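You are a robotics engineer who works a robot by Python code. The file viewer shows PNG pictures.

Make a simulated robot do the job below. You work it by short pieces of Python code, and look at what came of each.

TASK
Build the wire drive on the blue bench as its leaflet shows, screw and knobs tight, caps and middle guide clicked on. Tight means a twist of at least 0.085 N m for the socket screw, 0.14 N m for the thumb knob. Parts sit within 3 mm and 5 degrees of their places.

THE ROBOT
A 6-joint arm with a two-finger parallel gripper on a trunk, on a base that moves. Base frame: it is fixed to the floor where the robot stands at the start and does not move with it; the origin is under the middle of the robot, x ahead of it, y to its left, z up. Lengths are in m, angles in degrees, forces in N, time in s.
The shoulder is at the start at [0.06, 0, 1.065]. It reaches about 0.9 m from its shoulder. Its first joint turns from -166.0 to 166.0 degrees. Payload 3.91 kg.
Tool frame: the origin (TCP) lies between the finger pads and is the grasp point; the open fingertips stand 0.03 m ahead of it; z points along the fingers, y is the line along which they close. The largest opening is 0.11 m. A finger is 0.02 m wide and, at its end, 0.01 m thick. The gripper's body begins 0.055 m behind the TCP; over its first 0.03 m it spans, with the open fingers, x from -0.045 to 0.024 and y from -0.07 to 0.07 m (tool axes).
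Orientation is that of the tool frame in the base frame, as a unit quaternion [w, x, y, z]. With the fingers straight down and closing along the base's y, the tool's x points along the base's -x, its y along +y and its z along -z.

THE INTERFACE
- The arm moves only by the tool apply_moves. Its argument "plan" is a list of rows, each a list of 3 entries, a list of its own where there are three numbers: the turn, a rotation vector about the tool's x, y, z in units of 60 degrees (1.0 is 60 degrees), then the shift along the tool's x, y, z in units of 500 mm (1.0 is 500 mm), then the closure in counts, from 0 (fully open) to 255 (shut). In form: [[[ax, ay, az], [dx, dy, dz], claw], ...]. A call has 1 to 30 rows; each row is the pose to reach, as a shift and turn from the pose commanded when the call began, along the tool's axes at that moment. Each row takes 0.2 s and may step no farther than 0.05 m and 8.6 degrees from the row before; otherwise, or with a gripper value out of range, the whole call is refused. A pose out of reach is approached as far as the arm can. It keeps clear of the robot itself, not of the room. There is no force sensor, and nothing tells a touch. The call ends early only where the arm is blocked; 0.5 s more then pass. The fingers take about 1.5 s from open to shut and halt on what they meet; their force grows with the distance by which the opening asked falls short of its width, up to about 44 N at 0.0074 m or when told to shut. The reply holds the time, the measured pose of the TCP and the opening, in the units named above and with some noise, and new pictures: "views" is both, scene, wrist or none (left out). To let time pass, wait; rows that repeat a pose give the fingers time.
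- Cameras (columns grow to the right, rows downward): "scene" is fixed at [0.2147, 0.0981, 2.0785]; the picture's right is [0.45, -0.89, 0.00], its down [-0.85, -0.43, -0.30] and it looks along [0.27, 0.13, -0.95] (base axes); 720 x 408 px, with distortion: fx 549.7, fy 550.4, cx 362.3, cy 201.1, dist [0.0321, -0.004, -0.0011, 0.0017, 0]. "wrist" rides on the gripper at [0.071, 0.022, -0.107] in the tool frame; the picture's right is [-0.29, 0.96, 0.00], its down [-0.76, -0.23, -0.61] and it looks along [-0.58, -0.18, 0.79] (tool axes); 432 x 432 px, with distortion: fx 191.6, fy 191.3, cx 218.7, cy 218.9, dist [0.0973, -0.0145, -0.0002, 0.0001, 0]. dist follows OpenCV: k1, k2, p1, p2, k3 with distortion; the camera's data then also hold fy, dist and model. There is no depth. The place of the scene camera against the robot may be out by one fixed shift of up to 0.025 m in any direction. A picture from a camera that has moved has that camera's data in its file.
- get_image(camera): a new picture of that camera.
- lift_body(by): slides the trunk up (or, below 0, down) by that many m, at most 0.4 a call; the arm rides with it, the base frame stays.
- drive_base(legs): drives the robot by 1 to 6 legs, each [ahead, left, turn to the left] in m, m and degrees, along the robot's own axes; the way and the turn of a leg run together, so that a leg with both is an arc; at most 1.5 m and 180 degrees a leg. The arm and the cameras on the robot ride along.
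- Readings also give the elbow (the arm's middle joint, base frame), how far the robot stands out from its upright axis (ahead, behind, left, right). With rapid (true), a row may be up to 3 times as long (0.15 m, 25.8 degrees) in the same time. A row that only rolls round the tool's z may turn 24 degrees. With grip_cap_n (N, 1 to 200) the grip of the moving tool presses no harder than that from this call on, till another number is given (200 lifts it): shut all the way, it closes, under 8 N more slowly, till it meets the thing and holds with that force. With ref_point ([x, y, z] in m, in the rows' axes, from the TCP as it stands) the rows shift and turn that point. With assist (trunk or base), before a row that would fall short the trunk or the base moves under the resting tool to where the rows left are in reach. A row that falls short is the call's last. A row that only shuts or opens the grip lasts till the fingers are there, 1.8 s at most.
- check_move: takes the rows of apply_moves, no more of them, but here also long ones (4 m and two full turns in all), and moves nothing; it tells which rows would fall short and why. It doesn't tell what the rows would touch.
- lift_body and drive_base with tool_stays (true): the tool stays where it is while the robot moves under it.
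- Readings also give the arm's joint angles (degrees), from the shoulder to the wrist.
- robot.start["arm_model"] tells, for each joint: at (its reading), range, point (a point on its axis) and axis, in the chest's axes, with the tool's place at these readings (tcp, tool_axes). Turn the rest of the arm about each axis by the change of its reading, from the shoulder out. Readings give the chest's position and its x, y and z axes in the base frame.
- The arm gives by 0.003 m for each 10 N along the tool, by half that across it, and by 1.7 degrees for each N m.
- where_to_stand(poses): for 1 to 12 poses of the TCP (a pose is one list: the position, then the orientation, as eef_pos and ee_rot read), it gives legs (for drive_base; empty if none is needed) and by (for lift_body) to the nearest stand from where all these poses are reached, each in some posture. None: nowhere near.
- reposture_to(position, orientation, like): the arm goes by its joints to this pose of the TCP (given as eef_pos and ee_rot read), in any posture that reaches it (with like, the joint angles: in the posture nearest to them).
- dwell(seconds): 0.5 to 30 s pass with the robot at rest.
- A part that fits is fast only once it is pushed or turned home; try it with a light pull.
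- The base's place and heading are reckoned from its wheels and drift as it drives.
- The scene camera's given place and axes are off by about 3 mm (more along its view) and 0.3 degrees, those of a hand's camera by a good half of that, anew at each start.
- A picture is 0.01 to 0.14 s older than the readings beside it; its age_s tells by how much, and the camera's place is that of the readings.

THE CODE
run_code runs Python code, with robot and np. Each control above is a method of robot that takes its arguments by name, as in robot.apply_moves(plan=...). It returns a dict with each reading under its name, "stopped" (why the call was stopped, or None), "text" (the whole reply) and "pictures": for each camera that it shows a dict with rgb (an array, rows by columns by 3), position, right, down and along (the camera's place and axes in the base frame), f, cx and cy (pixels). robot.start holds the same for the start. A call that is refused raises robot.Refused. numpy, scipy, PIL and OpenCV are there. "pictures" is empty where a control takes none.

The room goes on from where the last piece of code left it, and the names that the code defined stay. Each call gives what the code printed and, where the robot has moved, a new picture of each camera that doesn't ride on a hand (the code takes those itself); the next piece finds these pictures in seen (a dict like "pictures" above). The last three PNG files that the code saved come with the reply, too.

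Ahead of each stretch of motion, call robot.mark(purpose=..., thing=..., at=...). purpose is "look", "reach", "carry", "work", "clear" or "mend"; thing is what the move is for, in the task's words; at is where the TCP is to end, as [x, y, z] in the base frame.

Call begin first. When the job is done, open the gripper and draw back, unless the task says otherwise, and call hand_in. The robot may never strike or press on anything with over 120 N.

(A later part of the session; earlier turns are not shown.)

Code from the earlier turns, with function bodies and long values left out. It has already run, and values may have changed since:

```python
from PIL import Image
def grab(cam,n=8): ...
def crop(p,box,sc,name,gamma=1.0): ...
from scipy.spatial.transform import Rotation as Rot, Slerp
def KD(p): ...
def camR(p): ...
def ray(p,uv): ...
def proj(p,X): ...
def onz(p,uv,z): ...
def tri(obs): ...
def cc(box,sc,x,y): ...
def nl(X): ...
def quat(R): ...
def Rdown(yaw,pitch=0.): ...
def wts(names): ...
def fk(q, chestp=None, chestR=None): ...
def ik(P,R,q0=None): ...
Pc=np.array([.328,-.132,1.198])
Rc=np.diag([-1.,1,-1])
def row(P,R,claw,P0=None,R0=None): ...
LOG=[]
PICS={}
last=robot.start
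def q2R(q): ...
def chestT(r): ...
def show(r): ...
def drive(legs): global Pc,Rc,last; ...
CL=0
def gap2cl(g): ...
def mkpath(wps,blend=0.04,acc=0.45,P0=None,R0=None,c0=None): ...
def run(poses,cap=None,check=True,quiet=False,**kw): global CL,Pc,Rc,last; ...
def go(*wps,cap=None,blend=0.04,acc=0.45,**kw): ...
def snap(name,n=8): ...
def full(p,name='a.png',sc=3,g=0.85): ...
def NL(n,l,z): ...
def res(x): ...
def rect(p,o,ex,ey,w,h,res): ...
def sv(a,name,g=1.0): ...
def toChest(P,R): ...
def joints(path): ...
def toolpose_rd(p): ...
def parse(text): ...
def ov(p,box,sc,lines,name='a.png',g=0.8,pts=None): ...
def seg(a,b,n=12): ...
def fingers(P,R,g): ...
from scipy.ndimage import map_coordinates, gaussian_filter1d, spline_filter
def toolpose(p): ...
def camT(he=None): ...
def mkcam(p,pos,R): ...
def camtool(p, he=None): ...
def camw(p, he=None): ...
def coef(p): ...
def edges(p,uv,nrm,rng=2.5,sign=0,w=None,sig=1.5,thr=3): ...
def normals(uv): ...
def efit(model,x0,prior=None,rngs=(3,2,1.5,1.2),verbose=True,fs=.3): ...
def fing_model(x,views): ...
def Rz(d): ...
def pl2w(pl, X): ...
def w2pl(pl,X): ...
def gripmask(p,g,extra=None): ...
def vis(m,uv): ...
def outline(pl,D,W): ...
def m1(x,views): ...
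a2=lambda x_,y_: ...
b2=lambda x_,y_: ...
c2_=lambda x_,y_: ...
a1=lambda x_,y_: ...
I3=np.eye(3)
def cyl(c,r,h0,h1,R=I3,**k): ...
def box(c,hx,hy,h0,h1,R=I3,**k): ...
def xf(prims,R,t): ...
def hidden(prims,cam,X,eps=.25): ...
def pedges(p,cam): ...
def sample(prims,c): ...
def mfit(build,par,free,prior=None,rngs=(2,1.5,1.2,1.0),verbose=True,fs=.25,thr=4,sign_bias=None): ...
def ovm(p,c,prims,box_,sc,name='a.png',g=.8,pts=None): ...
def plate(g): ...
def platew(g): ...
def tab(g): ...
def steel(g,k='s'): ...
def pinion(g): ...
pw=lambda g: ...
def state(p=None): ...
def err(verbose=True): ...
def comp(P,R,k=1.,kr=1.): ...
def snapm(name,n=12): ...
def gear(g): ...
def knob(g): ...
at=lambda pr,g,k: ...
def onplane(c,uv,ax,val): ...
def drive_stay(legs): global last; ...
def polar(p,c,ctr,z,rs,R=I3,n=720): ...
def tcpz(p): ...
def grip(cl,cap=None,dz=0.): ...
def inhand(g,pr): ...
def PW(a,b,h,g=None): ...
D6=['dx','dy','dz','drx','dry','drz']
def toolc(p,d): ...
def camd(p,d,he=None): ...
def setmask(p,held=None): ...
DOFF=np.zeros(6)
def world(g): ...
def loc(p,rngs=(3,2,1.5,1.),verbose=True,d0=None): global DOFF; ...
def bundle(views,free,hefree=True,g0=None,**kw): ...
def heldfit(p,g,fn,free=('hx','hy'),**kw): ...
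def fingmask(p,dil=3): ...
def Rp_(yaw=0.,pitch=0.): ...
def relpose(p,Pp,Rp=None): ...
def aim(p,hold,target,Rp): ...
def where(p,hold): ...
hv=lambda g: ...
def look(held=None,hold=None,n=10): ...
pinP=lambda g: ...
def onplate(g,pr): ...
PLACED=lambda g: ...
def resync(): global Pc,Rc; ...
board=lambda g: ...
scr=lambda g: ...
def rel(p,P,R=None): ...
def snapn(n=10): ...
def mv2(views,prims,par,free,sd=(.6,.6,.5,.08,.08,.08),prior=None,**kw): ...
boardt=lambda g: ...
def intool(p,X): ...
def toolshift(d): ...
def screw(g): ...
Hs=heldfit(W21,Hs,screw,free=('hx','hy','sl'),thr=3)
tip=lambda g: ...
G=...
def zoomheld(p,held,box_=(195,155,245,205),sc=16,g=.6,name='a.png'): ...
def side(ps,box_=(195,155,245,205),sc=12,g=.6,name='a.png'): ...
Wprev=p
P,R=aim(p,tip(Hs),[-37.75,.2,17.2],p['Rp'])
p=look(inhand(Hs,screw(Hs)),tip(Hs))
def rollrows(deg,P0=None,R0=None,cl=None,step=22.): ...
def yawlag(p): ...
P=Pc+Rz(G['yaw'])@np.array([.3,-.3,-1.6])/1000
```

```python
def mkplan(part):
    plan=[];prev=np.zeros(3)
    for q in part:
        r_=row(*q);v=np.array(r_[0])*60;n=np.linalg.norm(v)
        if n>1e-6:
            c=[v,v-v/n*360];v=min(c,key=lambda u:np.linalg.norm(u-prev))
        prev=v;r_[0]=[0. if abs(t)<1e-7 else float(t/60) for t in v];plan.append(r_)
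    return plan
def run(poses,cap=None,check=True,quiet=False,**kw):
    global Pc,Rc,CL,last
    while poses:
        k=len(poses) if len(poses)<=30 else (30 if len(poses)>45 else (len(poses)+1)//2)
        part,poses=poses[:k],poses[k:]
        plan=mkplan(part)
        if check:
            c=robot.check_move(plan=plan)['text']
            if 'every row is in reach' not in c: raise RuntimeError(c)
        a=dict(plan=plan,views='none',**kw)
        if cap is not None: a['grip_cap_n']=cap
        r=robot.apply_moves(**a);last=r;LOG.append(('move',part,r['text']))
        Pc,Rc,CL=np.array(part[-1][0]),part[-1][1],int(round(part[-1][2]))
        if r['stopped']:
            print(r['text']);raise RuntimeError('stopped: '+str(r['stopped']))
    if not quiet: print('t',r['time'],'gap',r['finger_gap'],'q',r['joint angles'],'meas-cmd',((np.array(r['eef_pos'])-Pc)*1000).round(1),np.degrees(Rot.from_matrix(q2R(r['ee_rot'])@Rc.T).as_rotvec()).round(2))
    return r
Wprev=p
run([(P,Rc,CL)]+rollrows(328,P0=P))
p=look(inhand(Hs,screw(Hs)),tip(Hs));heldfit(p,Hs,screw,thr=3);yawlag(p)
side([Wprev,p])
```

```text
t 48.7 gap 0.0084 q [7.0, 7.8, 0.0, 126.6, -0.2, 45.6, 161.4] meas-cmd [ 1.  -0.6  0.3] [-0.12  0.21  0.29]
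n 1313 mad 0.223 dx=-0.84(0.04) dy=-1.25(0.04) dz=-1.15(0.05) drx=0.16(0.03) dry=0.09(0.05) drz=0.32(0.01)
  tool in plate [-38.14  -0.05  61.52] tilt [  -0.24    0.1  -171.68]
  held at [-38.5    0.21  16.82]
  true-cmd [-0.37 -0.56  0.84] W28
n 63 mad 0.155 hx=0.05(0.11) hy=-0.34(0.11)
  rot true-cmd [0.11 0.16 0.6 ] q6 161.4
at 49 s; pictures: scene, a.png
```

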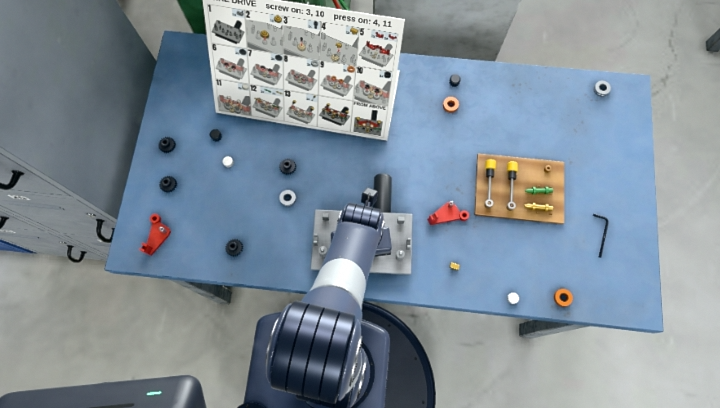

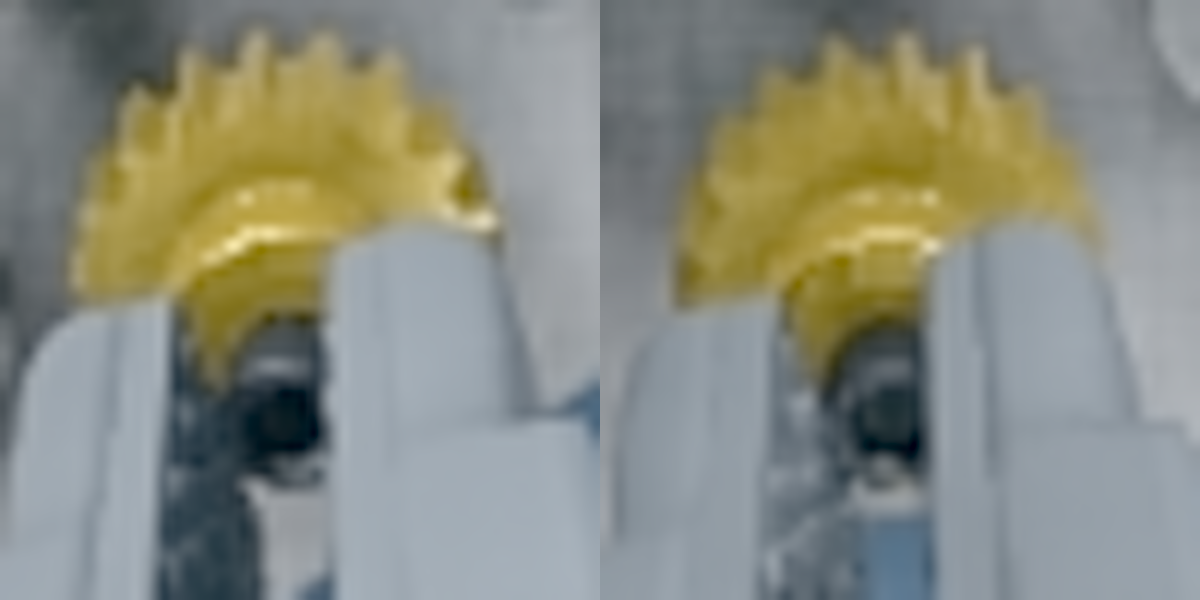

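```python
P=Pc+Rz(G['yaw'])@np.array([.1,.1,-.6])/1000
cl=gap2cl(.016)
run([(Pc,Rc,cl),(P,Rc,cl)]+rollrows(-328,P0=P,cl=cl))
p=look(None,None);yawlag(p)
G.update(sz=28.8)
scrP=lambda g:xf(screw(dict(Hs,sl=3.)),I3,np.array([g['sa'],g['sb'],g['sz']]))
q=dict(p,gm=fingmask(p))
g=mfit(lambda g:[(q,camd(p,p['d']),onplate(g,scrP(g)+[dict(k,wt=0) for k in pinP(g)]))],dict(G,sa=-37.7,sb=0.),['sz','sb'],thr=3)
ovm(q,camd(p,p['d']),onplate(g,scrP(g)+pinP(g)),(190,150,250,210),16,g=.7);
```

```text
t 53.1 gap 0.0165 q [7.2, 8.1, 0.0, 126.8, -0.1, 44.9, -166.5] meas-cmd [ 0.5 -1.1 -1.3] [-0.06  0.02  0.13]
n 1242 mad 0.218 dx=-0.58(0.04) dy=0.33(0.04) dz=0.08(0.06) drx=0.05(0.04) dry=-0.28(0.04) drz=0.14(0.01)
  tool in plate [-37.61  -0.49  59.42] tilt [ -0.42   0.12 155.88]
  true-cmd [ 0.05 -1.11 -0.66] W29
  rot true-cmd [-0.09 -0.28  0.16] q6 -166.5
n 90 mad 0.114 sz=29.82(0.21) sb=0.08(0.10)
at 53 s; pictures: scene, a.png
```

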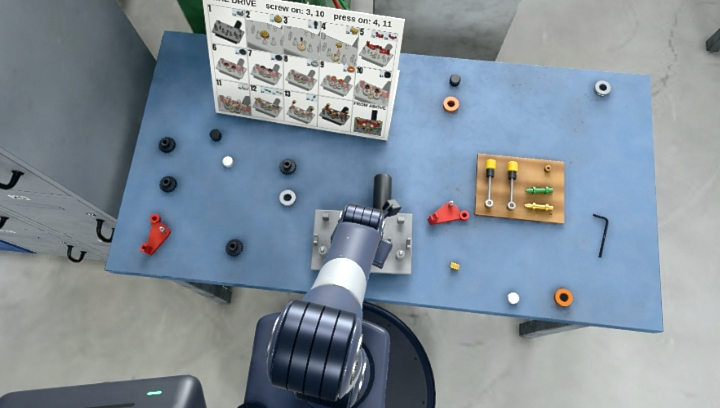

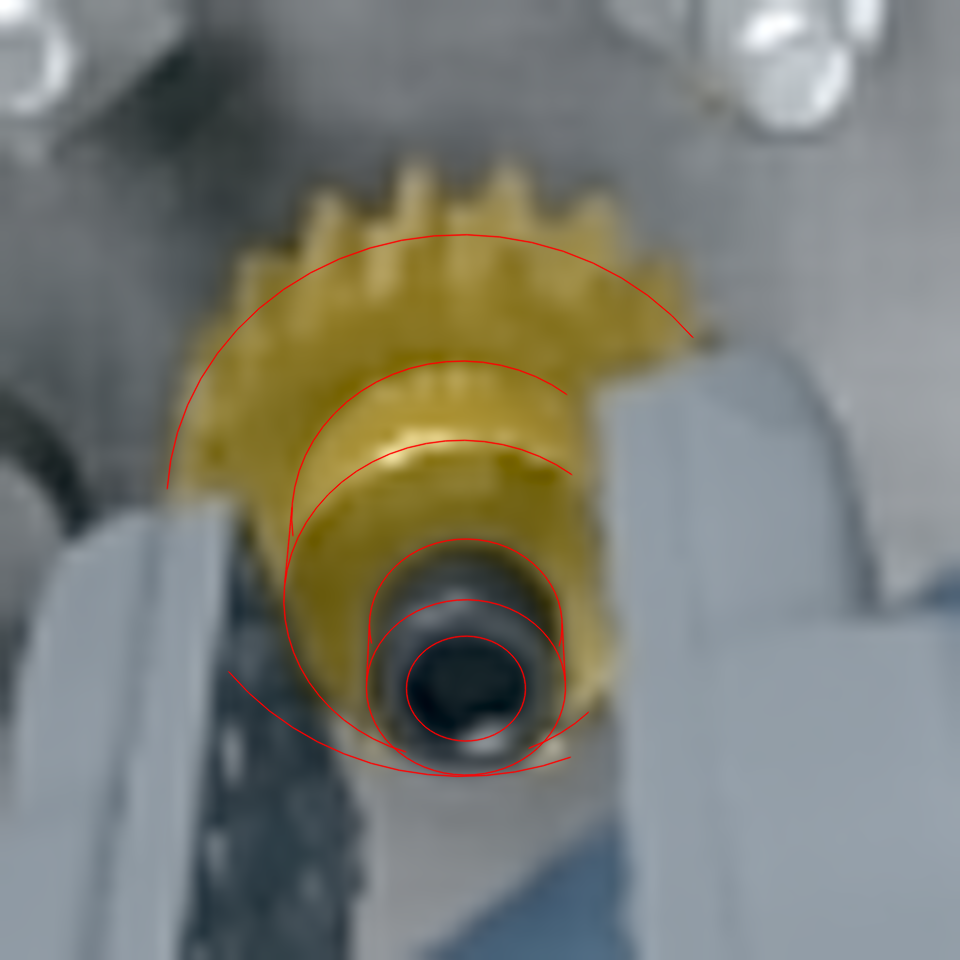

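```python
W29=p
P=Pc+Rz(G['yaw'])@np.array([-.1,.3,-.8])/1000
run([(Pc,Rc,255),(P,Rc,255)]+rollrows(328,P0=P,cl=255),cap=30)
Hs.update(hz=29.6)
p=look(inhand(Hs,screw(Hs)),hv(Hs));heldfit(p,Hs,screw,thr=3);yawlag(p)
side([W29,p])
```

```text
t 57.3 gap 0.009 q [7.4, 8.3, 0.0, 126.9, 0.4, 44.6, 161.1] meas-cmd [ 0.4 -0.3 -1.1] [ 0.41  0.01 -0.07]
n 1305 mad 0.241 dx=0.48(0.04) dy=-1.02(0.04) dz=-0.60(0.05) drx=0.13(0.03) dry=0.13(0.05) drz=0.09(0.01)
  tool in plate [-37.37  -0.09  58.51] tilt [   0.26    0.66 -172.22]
  held at [-37.53   0.36  28.91]
  true-cmd [ 0.39 -1.01 -0.77] W30
n 62 mad 0.193 hx=-0.39(0.13) hy=-0.03(0.12)
  rot true-cmd [ 0.5  -0.14  0.06] q6 161.1
at 57 s; pictures: scene, a.png
```

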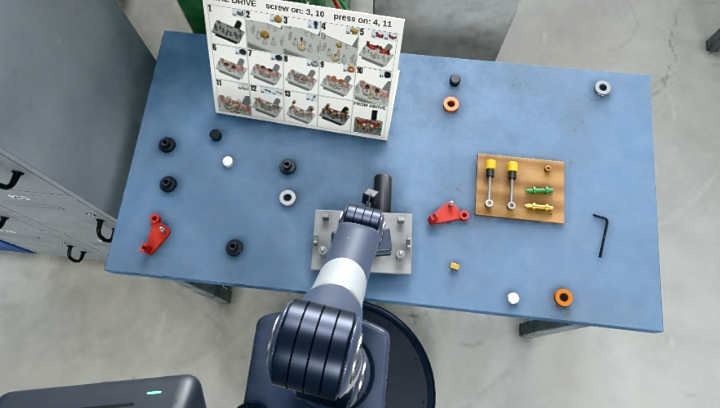

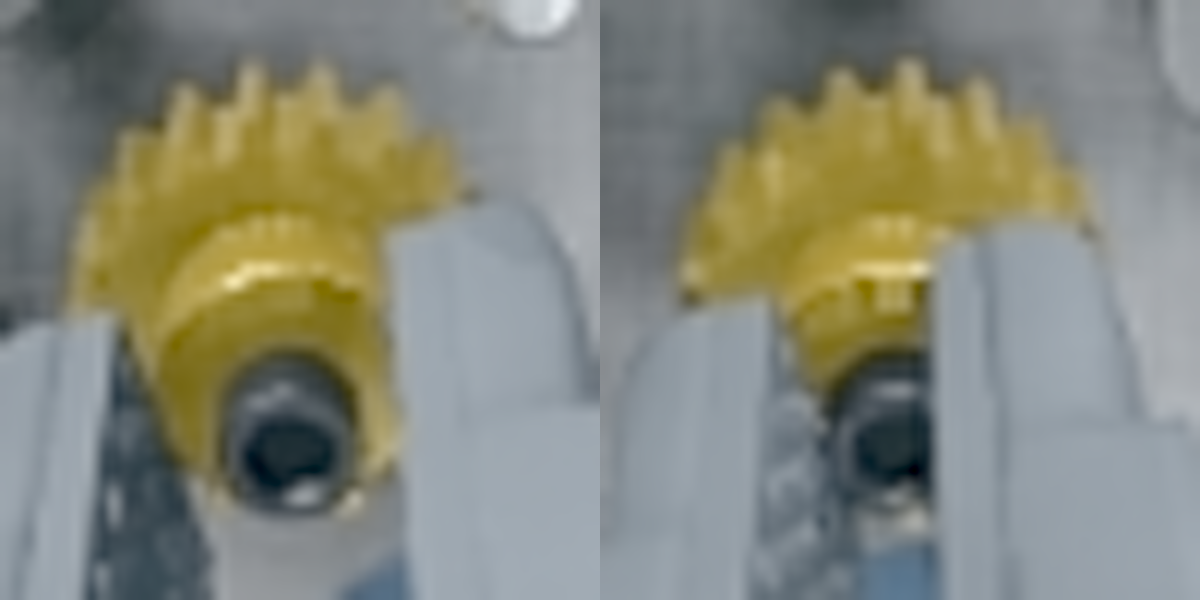

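```python
def headfit(p,z0):
    q=dict(p,gm=fingmask(p))
    g=mfit(lambda g:[(q,camd(p,p['d']),onplate(g,scrP(g)+[dict(k,wt=0) for k in pinP(g)]))],dict(G,sa=-37.7,sb=0.,sz=z0),['sz','sb'],thr=3);return g
P=Pc+np.array([0,0,.9])/1000
run([(Pc,Rc,cl),(P,Rc,cl)]+rollrows(-328,P0=P,cl=cl))
p=look(None,None);yawlag(p);W31=p;g=headfit(p,29.)
P=Pc+np.array([0,0,-.9])/1000
run([(Pc,Rc,255),(P,Rc,255)]+rollrows(328,P0=P,cl=255),cap=30)
p=look(inhand(Hs,screw(Hs)),hv(Hs));g=headfit(p,28.);yawlag(p);W32=p
side([W29,W31,p])
```

```text
t 61.6 gap 0.0163 q [7.0, 8.2, 0.0, 126.7, -0.2, 45.1, -166.3] meas-cmd [-0.6 -1.2  0.1] [-0.18  0.02  0.13]
n 1242 mad 0.218 dx=0.13(0.04) dy=-1.36(0.04) dz=-0.13(0.06) drx=-0.02(0.04) dry=-0.16(0.04) drz=0.11(0.01)
  tool in plate [-37.56   0.24  59.28] tilt [ -0.13   0.24 155.93]
  true-cmd [ 0.2  -0.67 -0.9 ] W31
  rot true-cmd [-0.13 -0.06  0.22] q6 -166.3
n 90 mad 0.113 sz=29.36(0.21) sb=0.05(0.10)
t 66.0 gap 0.0083 q [7.2, 8.3, 0.0, 126.9, 0.1, 44.8, 161.4] meas-cmd [ 0.1 -0.9 -0.6] [-0.06 -0.01  0.04]
n 1316 mad 0.234 dx=0.34(0.04) dy=-0.63(0.04) dz=-0.45(0.05) drx=0.22(0.03) dry=0.02(0.05) drz=0.18(0.01)
  tool in plate [-37.77  -0.17  58.52] tilt [  -0.04    0.4  -172.15]
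  held at [-38.02   0.19  28.92]
  true-cmd [-0.01 -1.08 -0.76] W32
n 50 mad 0.171 sz=28.09(0.26) sb=0.10(0.12)
  rot true-cmd [0.32 0.04 0.14] q6 161.4
at 66 s; pictures: scene, a.png
```

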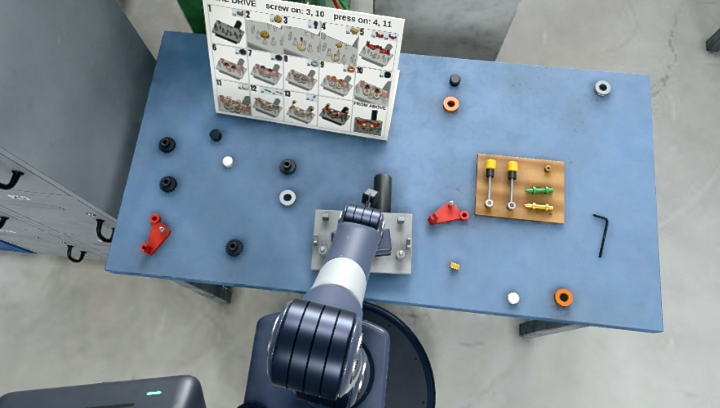

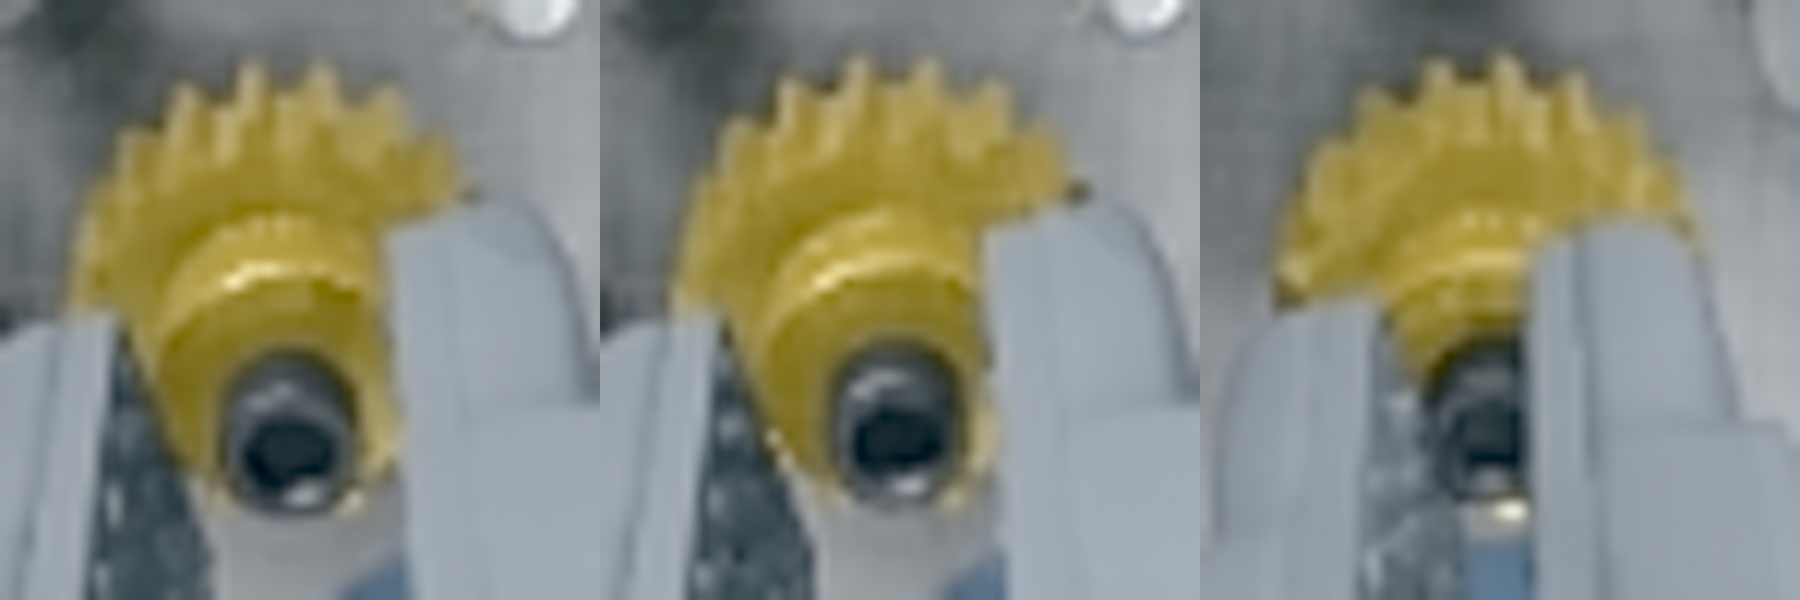

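```python
P=Pc+np.array([0,0,.6])/1000
run([(Pc,Rc,cl),(P,Rc,cl)]+rollrows(-328,P0=P,cl=cl))
p=look(None,None,n=24);yawlag(p);W33=p;g=headfit(p,28.3)
def topview(p,a,b,h,half=10,res=.04):
    o=PW(a+half,b+half,h);R=Rz(G['yaw']);return rect(camd(p,p['d']),o,-R[:,1]/1000,-R[:,0]/1000,2*half,2*half,res)
sv(np.vstack([np.hstack([topview(q,-37.7,0,h,12,.045) for q in (W29,W31,W33)]) for h in (34.5,)]),'a.png',.55)
```

```text
t 70.2 gap 0.0165 q [6.9, 8.1, 0.0, 126.9, -0.3, 44.9, -166.1] meas-cmd [ 0.1 -1.6 -0.9] [-0.18  0.02  0.13]
n 1159 mad 0.271 dx=-0.77(0.05) dy=-0.87(0.05) dz=0.17(0.07) drx=0.26(0.04) dry=0.20(0.05) drz=0.16(0.02)
  tool in plate [-37.51   0.01  59.1 ] tilt [  0.06  -0.03 156.04]
  true-cmd [ 0.25 -0.9  -0.78] W33
  rot true-cmd [0.08 0.04 0.32] q6 -166.1
n 89 mad 0.111 sz=27.26(0.22) sb=0.08(0.10)
at 70 s; pictures: scene, a.png
```

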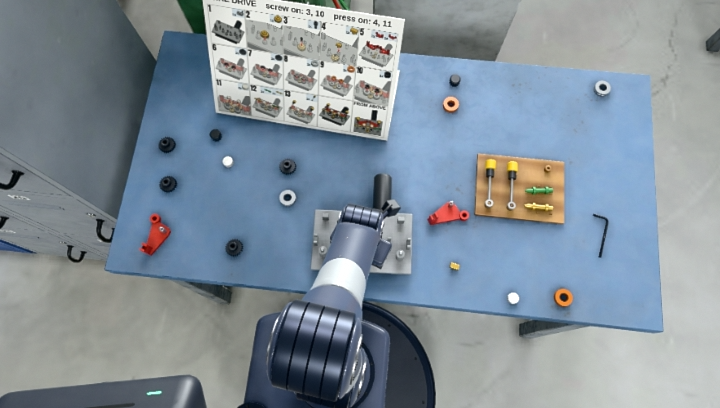

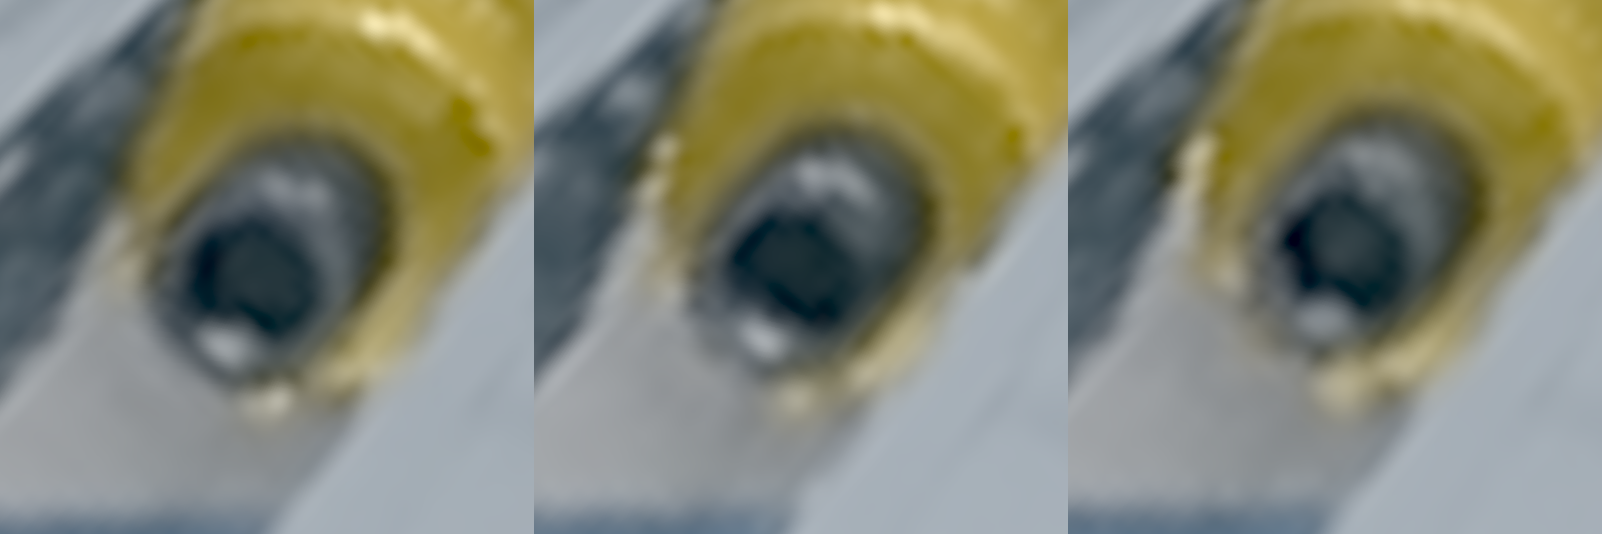

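```python
W33b=snapm('W33b',24);setmask(W33b);loc(W33b,d0=np.zeros(6))
side([W29,W31,W33,W33b],box_=(200,160,240,205),sc=11)
import matplotlib; 
```

```text
n 1231 mad 0.225 dx=-1.27(0.04) dy=-0.72(0.04) dz=0.14(0.06) drx=0.21(0.04) dry=-0.03(0.05) drz=-0.02(0.01)
  tool in plate [-37.91   0.35  59.07] tilt [ -0.25   0.11 155.85]
Traceback (most recent call last):
  File "code62", line 4, in <module>
    import matplotlib;
    ^^^^^^^^^^^^^^^^^
ModuleNotFoundError: No module named 'matplotlib'
at 70 s; pictures: a.png
```

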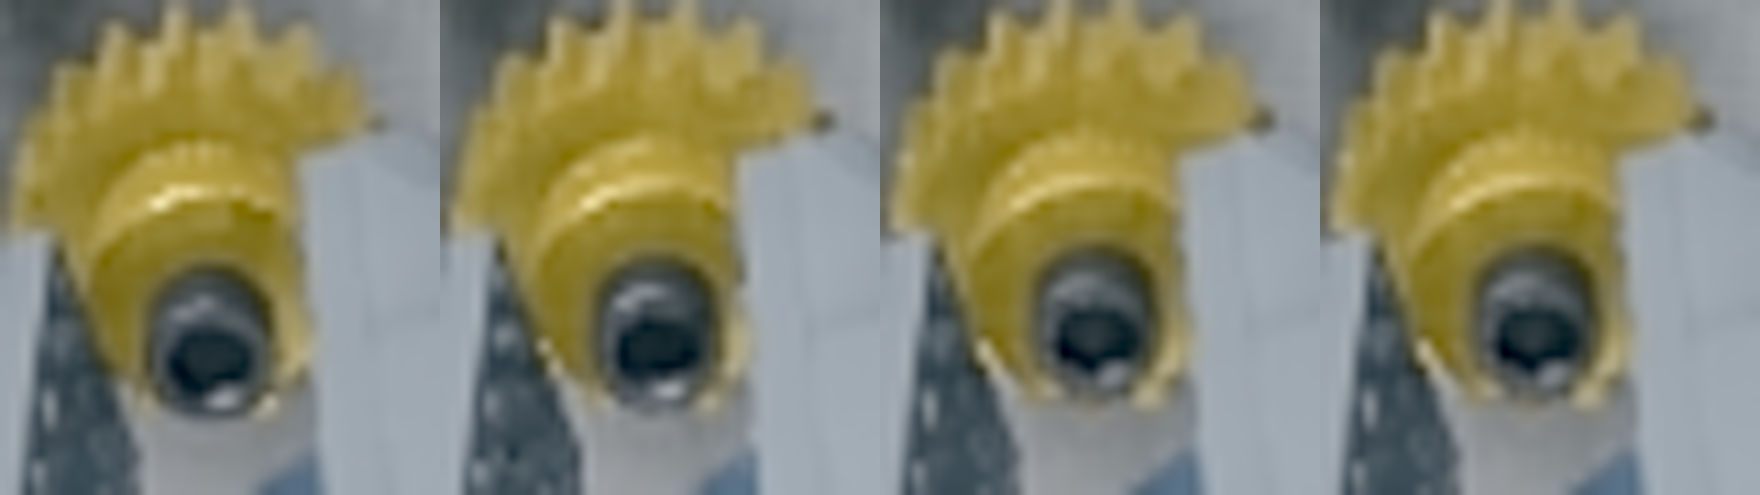

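```python
def loc(p,verbose=True,d0=None):
    global DOFF
    Wd=world(G);best=None
    starts=[DOFF*[1,1,.5,0,0,.5],np.zeros(6)] if d0 is None else [d0]
    for s0 in starts:
        par=dict(zip(D6,s0));pr=dict(zip(D6,[5,5,3,.2,.2,.5]));b=lambda g:[(p,camd(p,[g[k] for k in D6]),Wd)]
        par=mfit(b,par,D6,prior=pr,rngs=(4,3,2.5,2,2),verbose=False,fs=.6)
        par=mfit(b,par,D6,prior=pr,rngs=(1.5,1.5,1.2,1.2),verbose=False,fs=.3)
        t,n_,ok,wt,_=mfit.ms[0];c=camd(p,[par[k] for k in D6]);uv=proj(c,np.concatenate(sample(Wd,c)[0])/1000);r=((uv-t)*n_).sum(1)[ok]
        sc=(wt[ok]*np.exp(-(r/.4)**2)).sum()
        if best is None or sc>best[0]: best=(sc,par,np.median(abs(r)),len(r))
    par=best[1];p['d']=np.array([par[k] for k in D6]);DOFF=p['d'].copy();P,R=toolc(p,p['d']);Rp=Rz(G['yaw'])
    p['Pp']=w2pl([G['x'],G['y'],G['z'],G['yaw']],P);p['Rp']=Rp.T@R
    M=p['Rp']@np.diag([-1.,1,-1]);yaw=np.degrees(np.arctan2(M[1,0],M[0,0]));p['yawp']=yaw
    if verbose: print('  loc n',best[3],'mad %.2f'%best[2],'d',p['d'].round(1),'| tool',p['Pp'].round(2),'yaw %.2f'%yaw,'zaxis(deg)',np.degrees(p['Rp'][:2,2]).round(2))
    return p['Pp'],p['Rp']
for q in (W29,W31,W33,W33b): loc(q);headfit(q,28.5)
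P=Pc+np.array([0,0,-.6])/1000
run([(Pc,Rc,255),(P,Rc,255)]+rollrows(328,P0=P,cl=255),cap=30)
p=look(inhand(Hs,screw(Hs)),hv(Hs));g=headfit(p,28.);yawlag(p);W34=p
side([W32,W34])
```

```text
loc n 1256 mad 0.27 d [-0.6  0.4  0.1 -0.  -0.3  0.1] | tool [-37.59  -0.42  59.47] yaw 155.88 zaxis(deg) [ 0.26 -0.21]
n 90 mad 0.113 sz=29.84(0.21) sb=0.13(0.10)
  loc n 1255 mad 0.27 d [ 0.1 -1.3 -0.  -0.1 -0.2  0.1] | tool [-37.52   0.3   59.38] yaw 155.94 zaxis(deg) [ 0.02 -0.25]
n 90 mad 0.106 sz=29.40(0.21) sb=0.10(0.10)
  loc n 1246 mad 0.26 d [-1.4 -0.6  0.3  0.1 -0.2 -0. ] | tool [-38.     0.53  59.26] yaw 155.83 zaxis(deg) [ 0.2 -0.3]
n 89 mad 0.114 sz=28.35(0.22) sb=0.14(0.10)
  loc n 1248 mad 0.26 d [-1.4 -0.6  0.3  0.1 -0.2 -0. ] | tool [-38.01   0.53  59.26] yaw 155.83 zaxis(deg) [ 0.21 -0.3 ]
n 89 mad 0.115 sz=28.36(0.23) sb=0.13(0.10)
t 74.6 gap 0.009 q [7.2, 8.5, 0.0, 126.8, 0.0, 44.8, 161.4] meas-cmd [1.  0.1 0. ] [-0.09  0.1   0.18]
  loc n 1328 mad 0.32 d [-0.3 -1.8  0.1  0.   0.3  0.1] | tool [-37.39  -0.09  58.17] yaw -172.12 zaxis(deg) [-0.28  0.3 ]
  held at [-37.77   0.28  28.57]
  true-cmd [ 0.38 -1.   -1.11] W34
n 52 mad 0.187 sz=27.33(0.25) sb=0.22(0.13)
  rot true-cmd [0.36 0.28 0.16] q6 161.4
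at 75 s; pictures: scene, a.png
```

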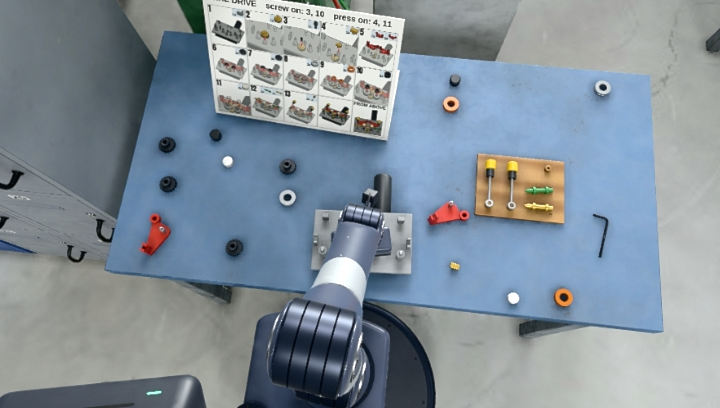

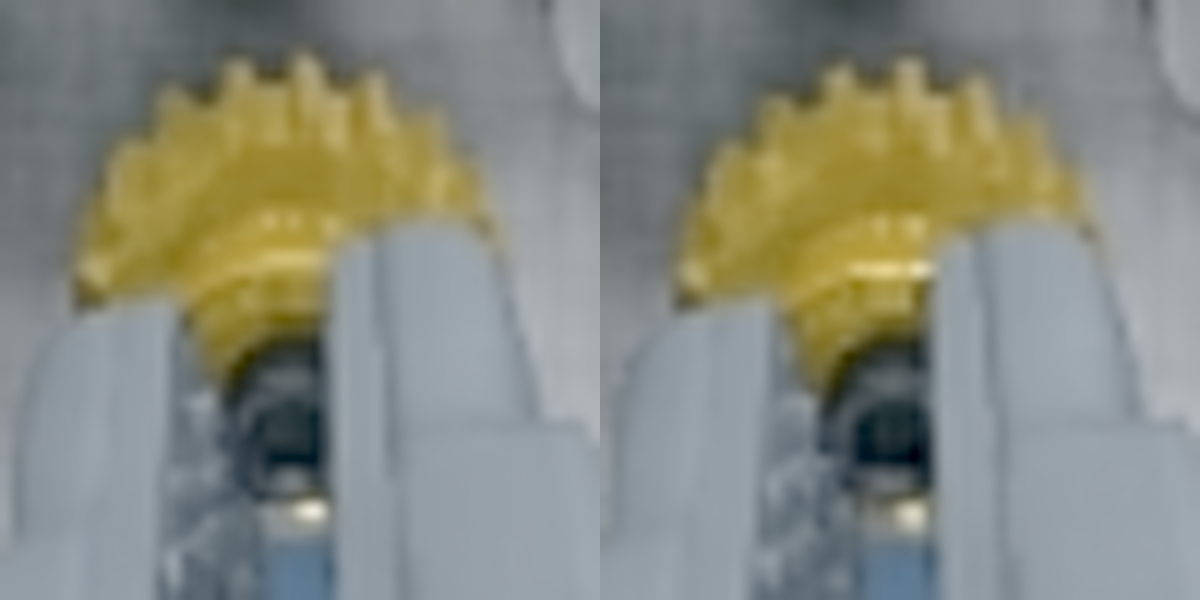

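```python
P=Pc+np.array([0,0,.7])/1000
run([(Pc,Rc,cl),(P,Rc,cl)]+rollrows(-328,P0=P,cl=cl))
p=look(None,None,n=20);yawlag(p);W35=p;g=headfit(p,27.5)
run([(Pc,Rc,255)],cap=30);g0=last['finger_gap']
P=Pc+np.array([0,0,-.3])/1000
run([(P,Rc,255)]+rollrows(150,P0=P,cl=255))
p=look(inhand(Hs,screw(Hs)),hv(Hs));g=headfit(p,27.5);yawlag(p);W36=p
side([W29,W31,W33,W35],box_=(200,160,240,205),sc=11)
```

```text
t 78.9 gap 0.0156 q [6.9, 7.9, 0.0, 126.9, -0.1, 44.9, -166.5] meas-cmd [-0.6  1.2  0.6] [ 0.05 -0.21  0.36]
  loc n 1273 mad 0.28 d [-1.1 -0.3 -1.4  0.  -0.2  0.1] | tool [-37.82   0.94  59.98] yaw 156.18 zaxis(deg) [ 0.47 -0.14]
  true-cmd [-0.06  0.03  0.01] W35
  rot true-cmd [-0.09 -0.47  0.46] q6 -166.5
n 61 mad 0.102 sz=26.35(0.28) sb=0.21(0.15)
t 79.6 gap 0.0083 q [7.0, 8.0, 0.0, 126.9, -0.2, 44.9, -166.6] meas-cmd [-0.2 -0.6  0.5] [-0.06 -0.21  0.47]
t 81.8 gap 0.0079 q [7.0, 8.1, 0.0, 126.8, -0.3, 45.0, -16.5] meas-cmd [-0.7 -0.5  0.4] [-0.17 -0.04  0.4 ]
  loc n 836 mad 0.18 d [-0.3 -0.7  0.2  0.1 -0.   0.3] | tool [-37.45  -0.08  59.36] yaw 6.37 zaxis(deg) [ 0.02 -0.17]
  held at [-37.22  -0.4   29.76]
  true-cmd [ 0.31 -1.   -0.32] W36
n 31 mad 0.168 sz=27.02(0.33) sb=0.83(0.14)
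  rot true-cmd [-0.12 -0.02  0.65] q6 -16.5
at 82 s; pictures: scene, a.png
```

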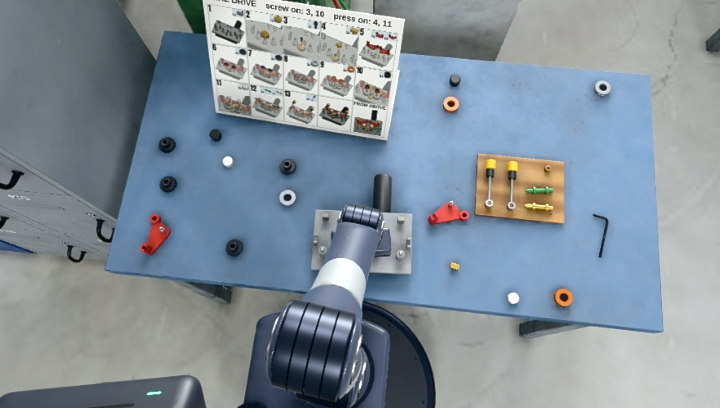

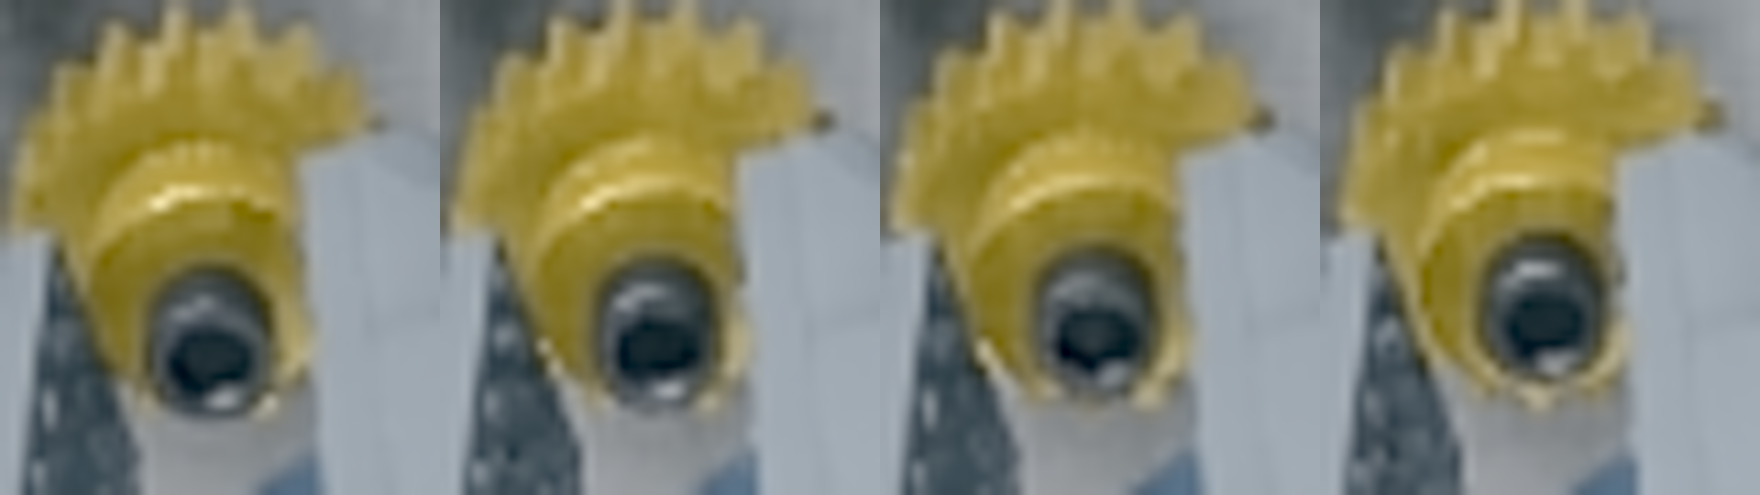

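```python
run(rollrows(178,cl=255),cap=200)
p=look(inhand(Hs,screw(Hs)),hv(Hs));yawlag(p);W37=p
P=Pc+np.array([0,0,-.2])/1000
run([(Pc,Rc,cl)]+rollrows(-328,cl=cl))
p=look(None,None,n=20);yawlag(p);W38=p;g=headfit(p,26.8)
a=np.hstack([topview(q,-37.7,0,33.,9,.035) for q in (W33,W35,W38)]);sv(a,'b.png',.55)
side([W31,W33,W35,W38],box_=(200,160,240,205),sc=11)
```

```text
t 84.2 gap 0.0078 q [7.3, 8.4, 0.0, 126.5, 0.2, 45.4, 161.2] meas-cmd [-0.1 -0.4  0.5] [ 0.04  0.49 -0.07]
  loc n 1342 mad 0.30 d [-0.8 -0.8 -0.7  0.3  0.3  0. ] | tool [-37.29  -0.17  59.56] yaw -172.19 zaxis(deg) [-0.5   0.48]
  held at [-37.78   0.3   29.96]
  true-cmd [ 0.48 -1.08 -0.12] W37
  rot true-cmd [0.54 0.5  0.09] q6 161.2
t 88.3 gap 0.0155 q [7.1, 8.2, 0.0, 126.9, -0.3, 44.9, -166.4] meas-cmd [ 0.5 -1.5 -1. ] [-0.29 -0.09  0.24]
  loc n 1283 mad 0.27 d [-1.8 -0.8 -0.8  0.1 -0.3  0.1] | tool [-38.33  -0.48  58.82] yaw 156.14 zaxis(deg) [ 0.19 -0.24]
  true-cmd [-0.57 -1.39 -0.86] W38
  rot true-cmd [-0.19 -0.19  0.42] q6 -166.4
n 70 mad 0.104 sz=26.12(0.25) sb=0.07(0.13)
at 88 s; pictures: scene, b.png, a.png
```

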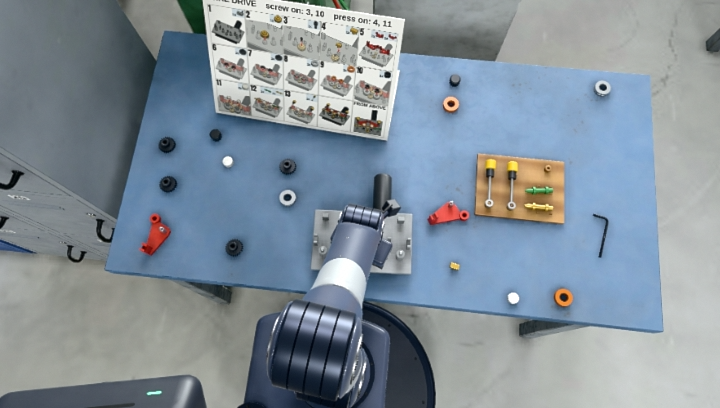

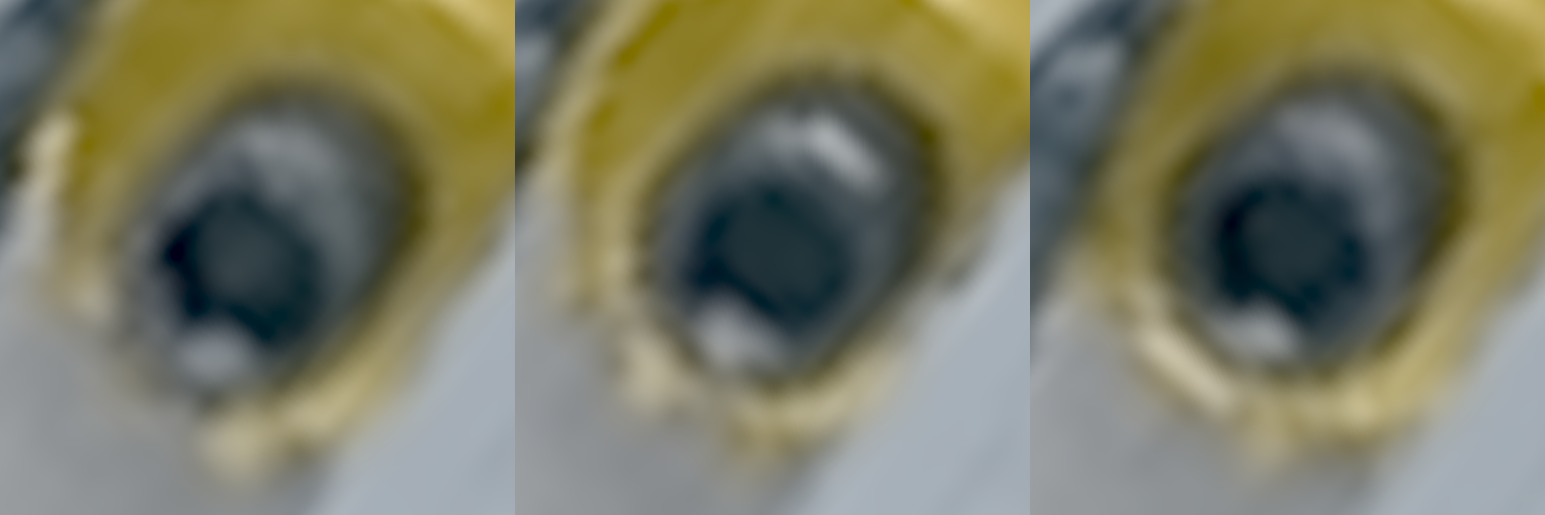

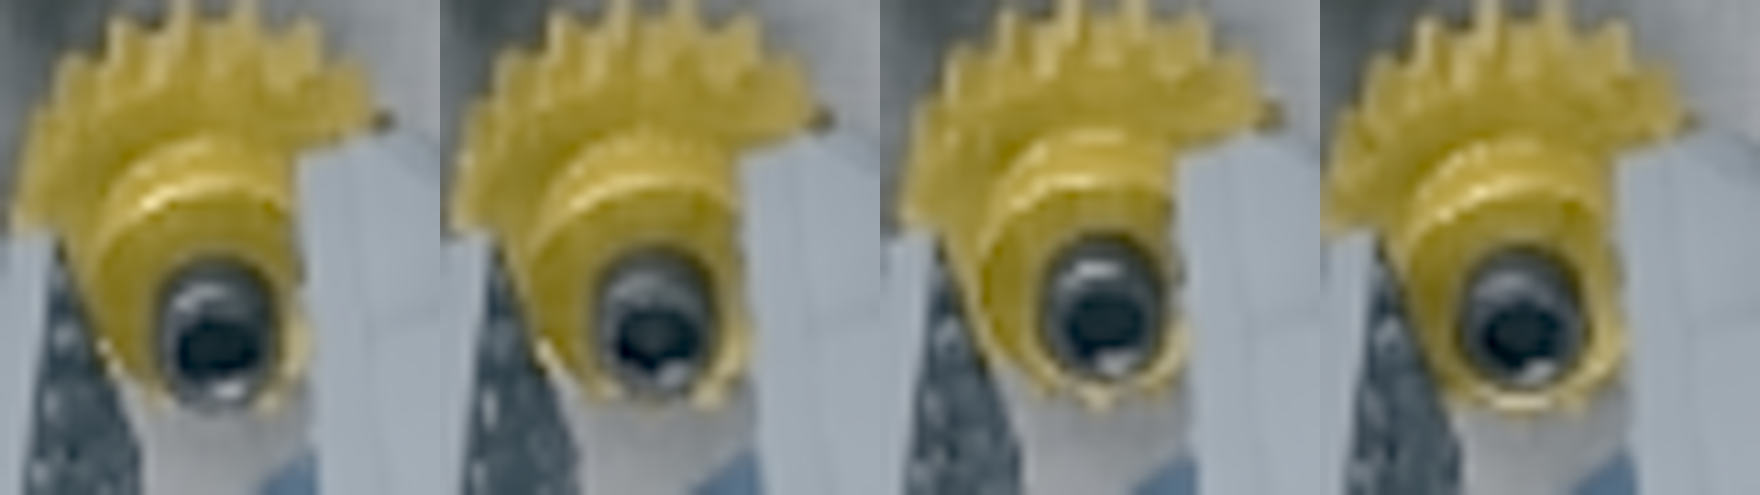

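```python
def hexphase(p,h,save=None):
    c=camd(p,p['d']);R=Rz(G['yaw']);ctr=PW(-37.7,0,0)*1000;rs=np.arange(1.2,4.3,.05)
    for it in range(4):
        a,_=polar(p,c,ctr,h,rs,R,n=180);y=a@[.5,.4,.1]
        d=gaussian_filter1d(y,3,axis=0,order=1);d[(rs<1.8)|(rs>3.7)]=0;w=np.maximum(d,0)**2;re=(w*rs[:,None]).sum(0)/w.sum(0)
        th=np.arange(180)*np.pi/90;f=lambda k:2*(re*np.exp(1j*k*th)).mean();ctr=ctr+R@[f(1).real,f(1).imag,0]
    ring=np.log(y[(rs>2.2)&(rs<3.1)].mean(0));F=-2*(ring*np.exp(6j*th)).mean()
    print('r %.2f'%re.mean(),'amp6 %.2f'%abs(f(6)),'corner angle %.0f'%(np.degrees(np.angle(f(6)))/6%60),'| ring amp %.3f angle %.0f'%(abs(F),np.degrees(np.angle(F))/6%60))
for q,h in ((W29,36.1),(W31,35.4),(W33,34.6),(W35,33.4),(W38,33.2)): hexphase(q,h)
```

```text
r 2.96 amp6 0.03 corner angle 39 | ring amp 0.088 angle 5
r 2.91 amp6 0.08 corner angle 38 | ring amp 0.102 angle 29
r 2.88 amp6 0.05 corner angle 16 | ring amp 0.262 angle 15
r 2.94 amp6 0.01 corner angle 8 | ring amp 0.137 angle 56
r 2.89 amp6 0.07 corner angle 11 | ring amp 0.244 angle 11
at 88 s; pictures: none, as the robot has not moved
```

```python
run([(Pc,Rc,255)]+rollrows(70,cl=255),cap=200)
Hs.update(hz=31.5)
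p=look(inhand(Hs,screw(Hs)),None);yawlag(p);W39=p
run([(Pc,Rc,255),(Pc+[0,0,.001],Rc,255),(Pc+[0,0,.0022],Rc,255)],cap=6)
p=look(inhand(Hs,screw(Hs)),None);yawlag(p);W40=p
side([W39,W40])
```

```text
t 90.1 gap 0.0085 q [7.0, 8.2, 0.0, 126.8, -0.1, 45.1, -96.4] meas-cmd [-0.7 -0.6 -0.3] [-0.11 -0.01  0.08]
  loc n 879 mad 0.33 d [ 0.3  0.1 -0.3 -0.3 -0.4  0.1] | tool [-37.73   0.36  59.14] yaw 85.91 zaxis(deg) [ 0.23 -0.48]
  true-cmd [ 0.04 -0.55 -0.54] W39
  rot true-cmd [-0.42 -0.23  0.19] q6 -96.4
t 90.8 gap 0.0087 q [7.0, 8.1, 0.0, 126.8, -0.2, 45.2, -96.2] meas-cmd [-0.7 -0.5 -2.3] [-0.2   0.06  0.08]
  loc n 896 mad 0.32 d [ 0.2  0.1 -0.5 -0.3 -0.4 -0. ] | tool [-37.74   0.43  59.17] yaw 85.81 zaxis(deg) [ 0.22 -0.55]
  true-cmd [ 0.03 -0.48 -2.71] W40
  rot true-cmd [-0.5  -0.22  0.09] q6 -96.2
at 91 s; pictures: scene, a.png
```

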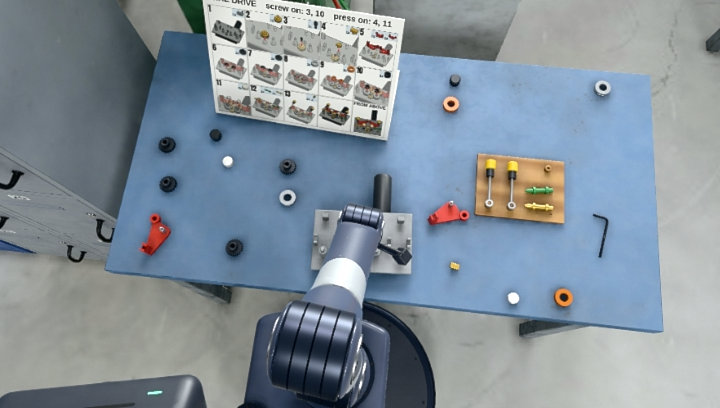

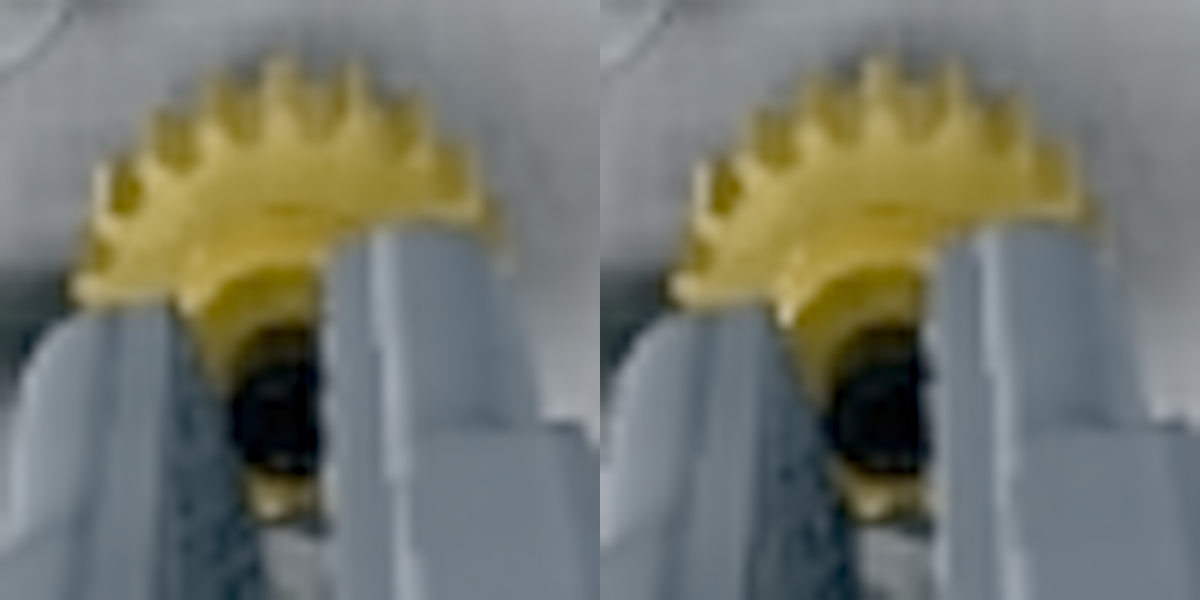

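```python
def headprof(p):
    c=camd(p,p['d']);cp=w2pl([G['x'],G['y'],G['z'],G['yaw']],c['position']);u=cp[:2]-[-37.7,0];u/=np.linalg.norm(u);v=np.array([-u[1],u[0]])
    hs=np.arange(20,34,.02);out=[]
    for off in (-1.5,-.75,0,.75,1.5):
        xy=np.array([-37.7,0])+u*np.sqrt(4.9**2-off**2)+v*off
        uv=proj(c,pl2w([G['x'],G['y'],G['z'],G['yaw']],np.c_[np.tile(xy,(len(hs),1)),hs]))
        ch=[map_coordinates(k,[uv[:,1],uv[:,0]],order=3,prefilter=False) for k in coef(p)];out.append(ch[0]+ch[1]-ch[2])
    y=np.mean(out,0);d=-np.gradient(y);w=np.maximum(d-.4*d.max(),0);return (w*hs).sum()/w.sum()
for q in (W29,W31,W33,W35,W38): print(round(headprof(q),2),end=' ')
print()
for q in (W27 if 'W27' in globals() else PICS['W27'],PICS['W28'],PICS['W30'],W32,W34,W37): loc(q,verbose=False);print(round(headprof(q),2),q['Pp'].round(2))
```

```text
27.88 27.44 27.13 25.72 27.07 
28.12 [-38.18   0.3   62.47]
28.68 [-38.09  -0.05  61.56]
27.49 [-37.29  -0.15  58.55]
26.58 [-37.75  -0.17  58.54]
25.32 [-37.39  -0.09  58.17]
25.72 [-37.29  -0.17  59.56]
at 91 s; pictures: none, as the robot has not moved
```

```python
def fineyaw(p,ref):
    """yaw and z change against a near-identical reference picture, by dense alignment of the plate's plane"""
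    c0=camd(ref,ref['d']);P0,R0=toolc(ref,ref['d'])
    a,b=np.meshgrid(np.arange(-66,66,1.),np.arange(-106,106,1.));X=pl2w([G['x'],G['y'],G['z'],G['yaw']],np.c_[a.ravel(),b.ravel(),np.zeros(a.size)])
    return None
run([(Pc+[0,0,-.0022],Rc,255)],cap=200)
ys=[]
p=look(inhand(Hs,screw(Hs)),None,n=12);ys.append((0,p['yawp'],p['rd']['joint angles'][6]))
for dlt in (.7,.7):
    run([(Pc,Rc@Rz(dlt),255)],quiet=True);p=look(inhand(Hs,screw(Hs)),None,n=12);ys.append((dlt,p['yawp'],p['rd']['joint angles'],p['rd']['finger_gap']))
print(ys)
```

```text
t 91.4 gap 0.0082 q [6.9, 8.0, 0.0, 126.9, -0.3, 45.1, -96.1] meas-cmd [-0.6 -0.4  0.1] [-0.17 -0.1   0.08]
  loc n 894 mad 0.33 d [-0.5  0.  -0.7 -0.3 -0.5  0. ] | tool [-37.67   0.53  59.47] yaw 85.83 zaxis(deg) [ 0.32 -0.64]
  true-cmd [ 0.09 -0.38 -0.21] W41
  loc n 885 mad 0.31 d [-0.8 -0.3 -1.2 -0.2 -0.6  0.2] | tool [-37.79   0.35  59.36] yaw 85.45 zaxis(deg) [ 0.48 -0.48]
  true-cmd [-0.03 -0.56 -0.32] W42
  loc n 884 mad 0.32 d [-1.1 -0.  -1.2 -0.2 -0.5  0.2] | tool [-37.71   0.36  59.4 ] yaw 84.78 zaxis(deg) [ 0.41 -0.45]
  true-cmd [ 0.06 -0.55 -0.28] W43
[(0, np.float64(85.82518533036307), -96.1), (0.7, np.float64(85.44605662659552), [7.1, 8.0, 0.0, 126.9, -0.1, 45.0, -95.9], 0.0082), (0.7, np.float64(84.78202806434052), [7.2, 8.1, 0.0, 126.8, 0.0, 45.1, -95.4], 0.0082)]
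at 93 s; pictures: scene
```

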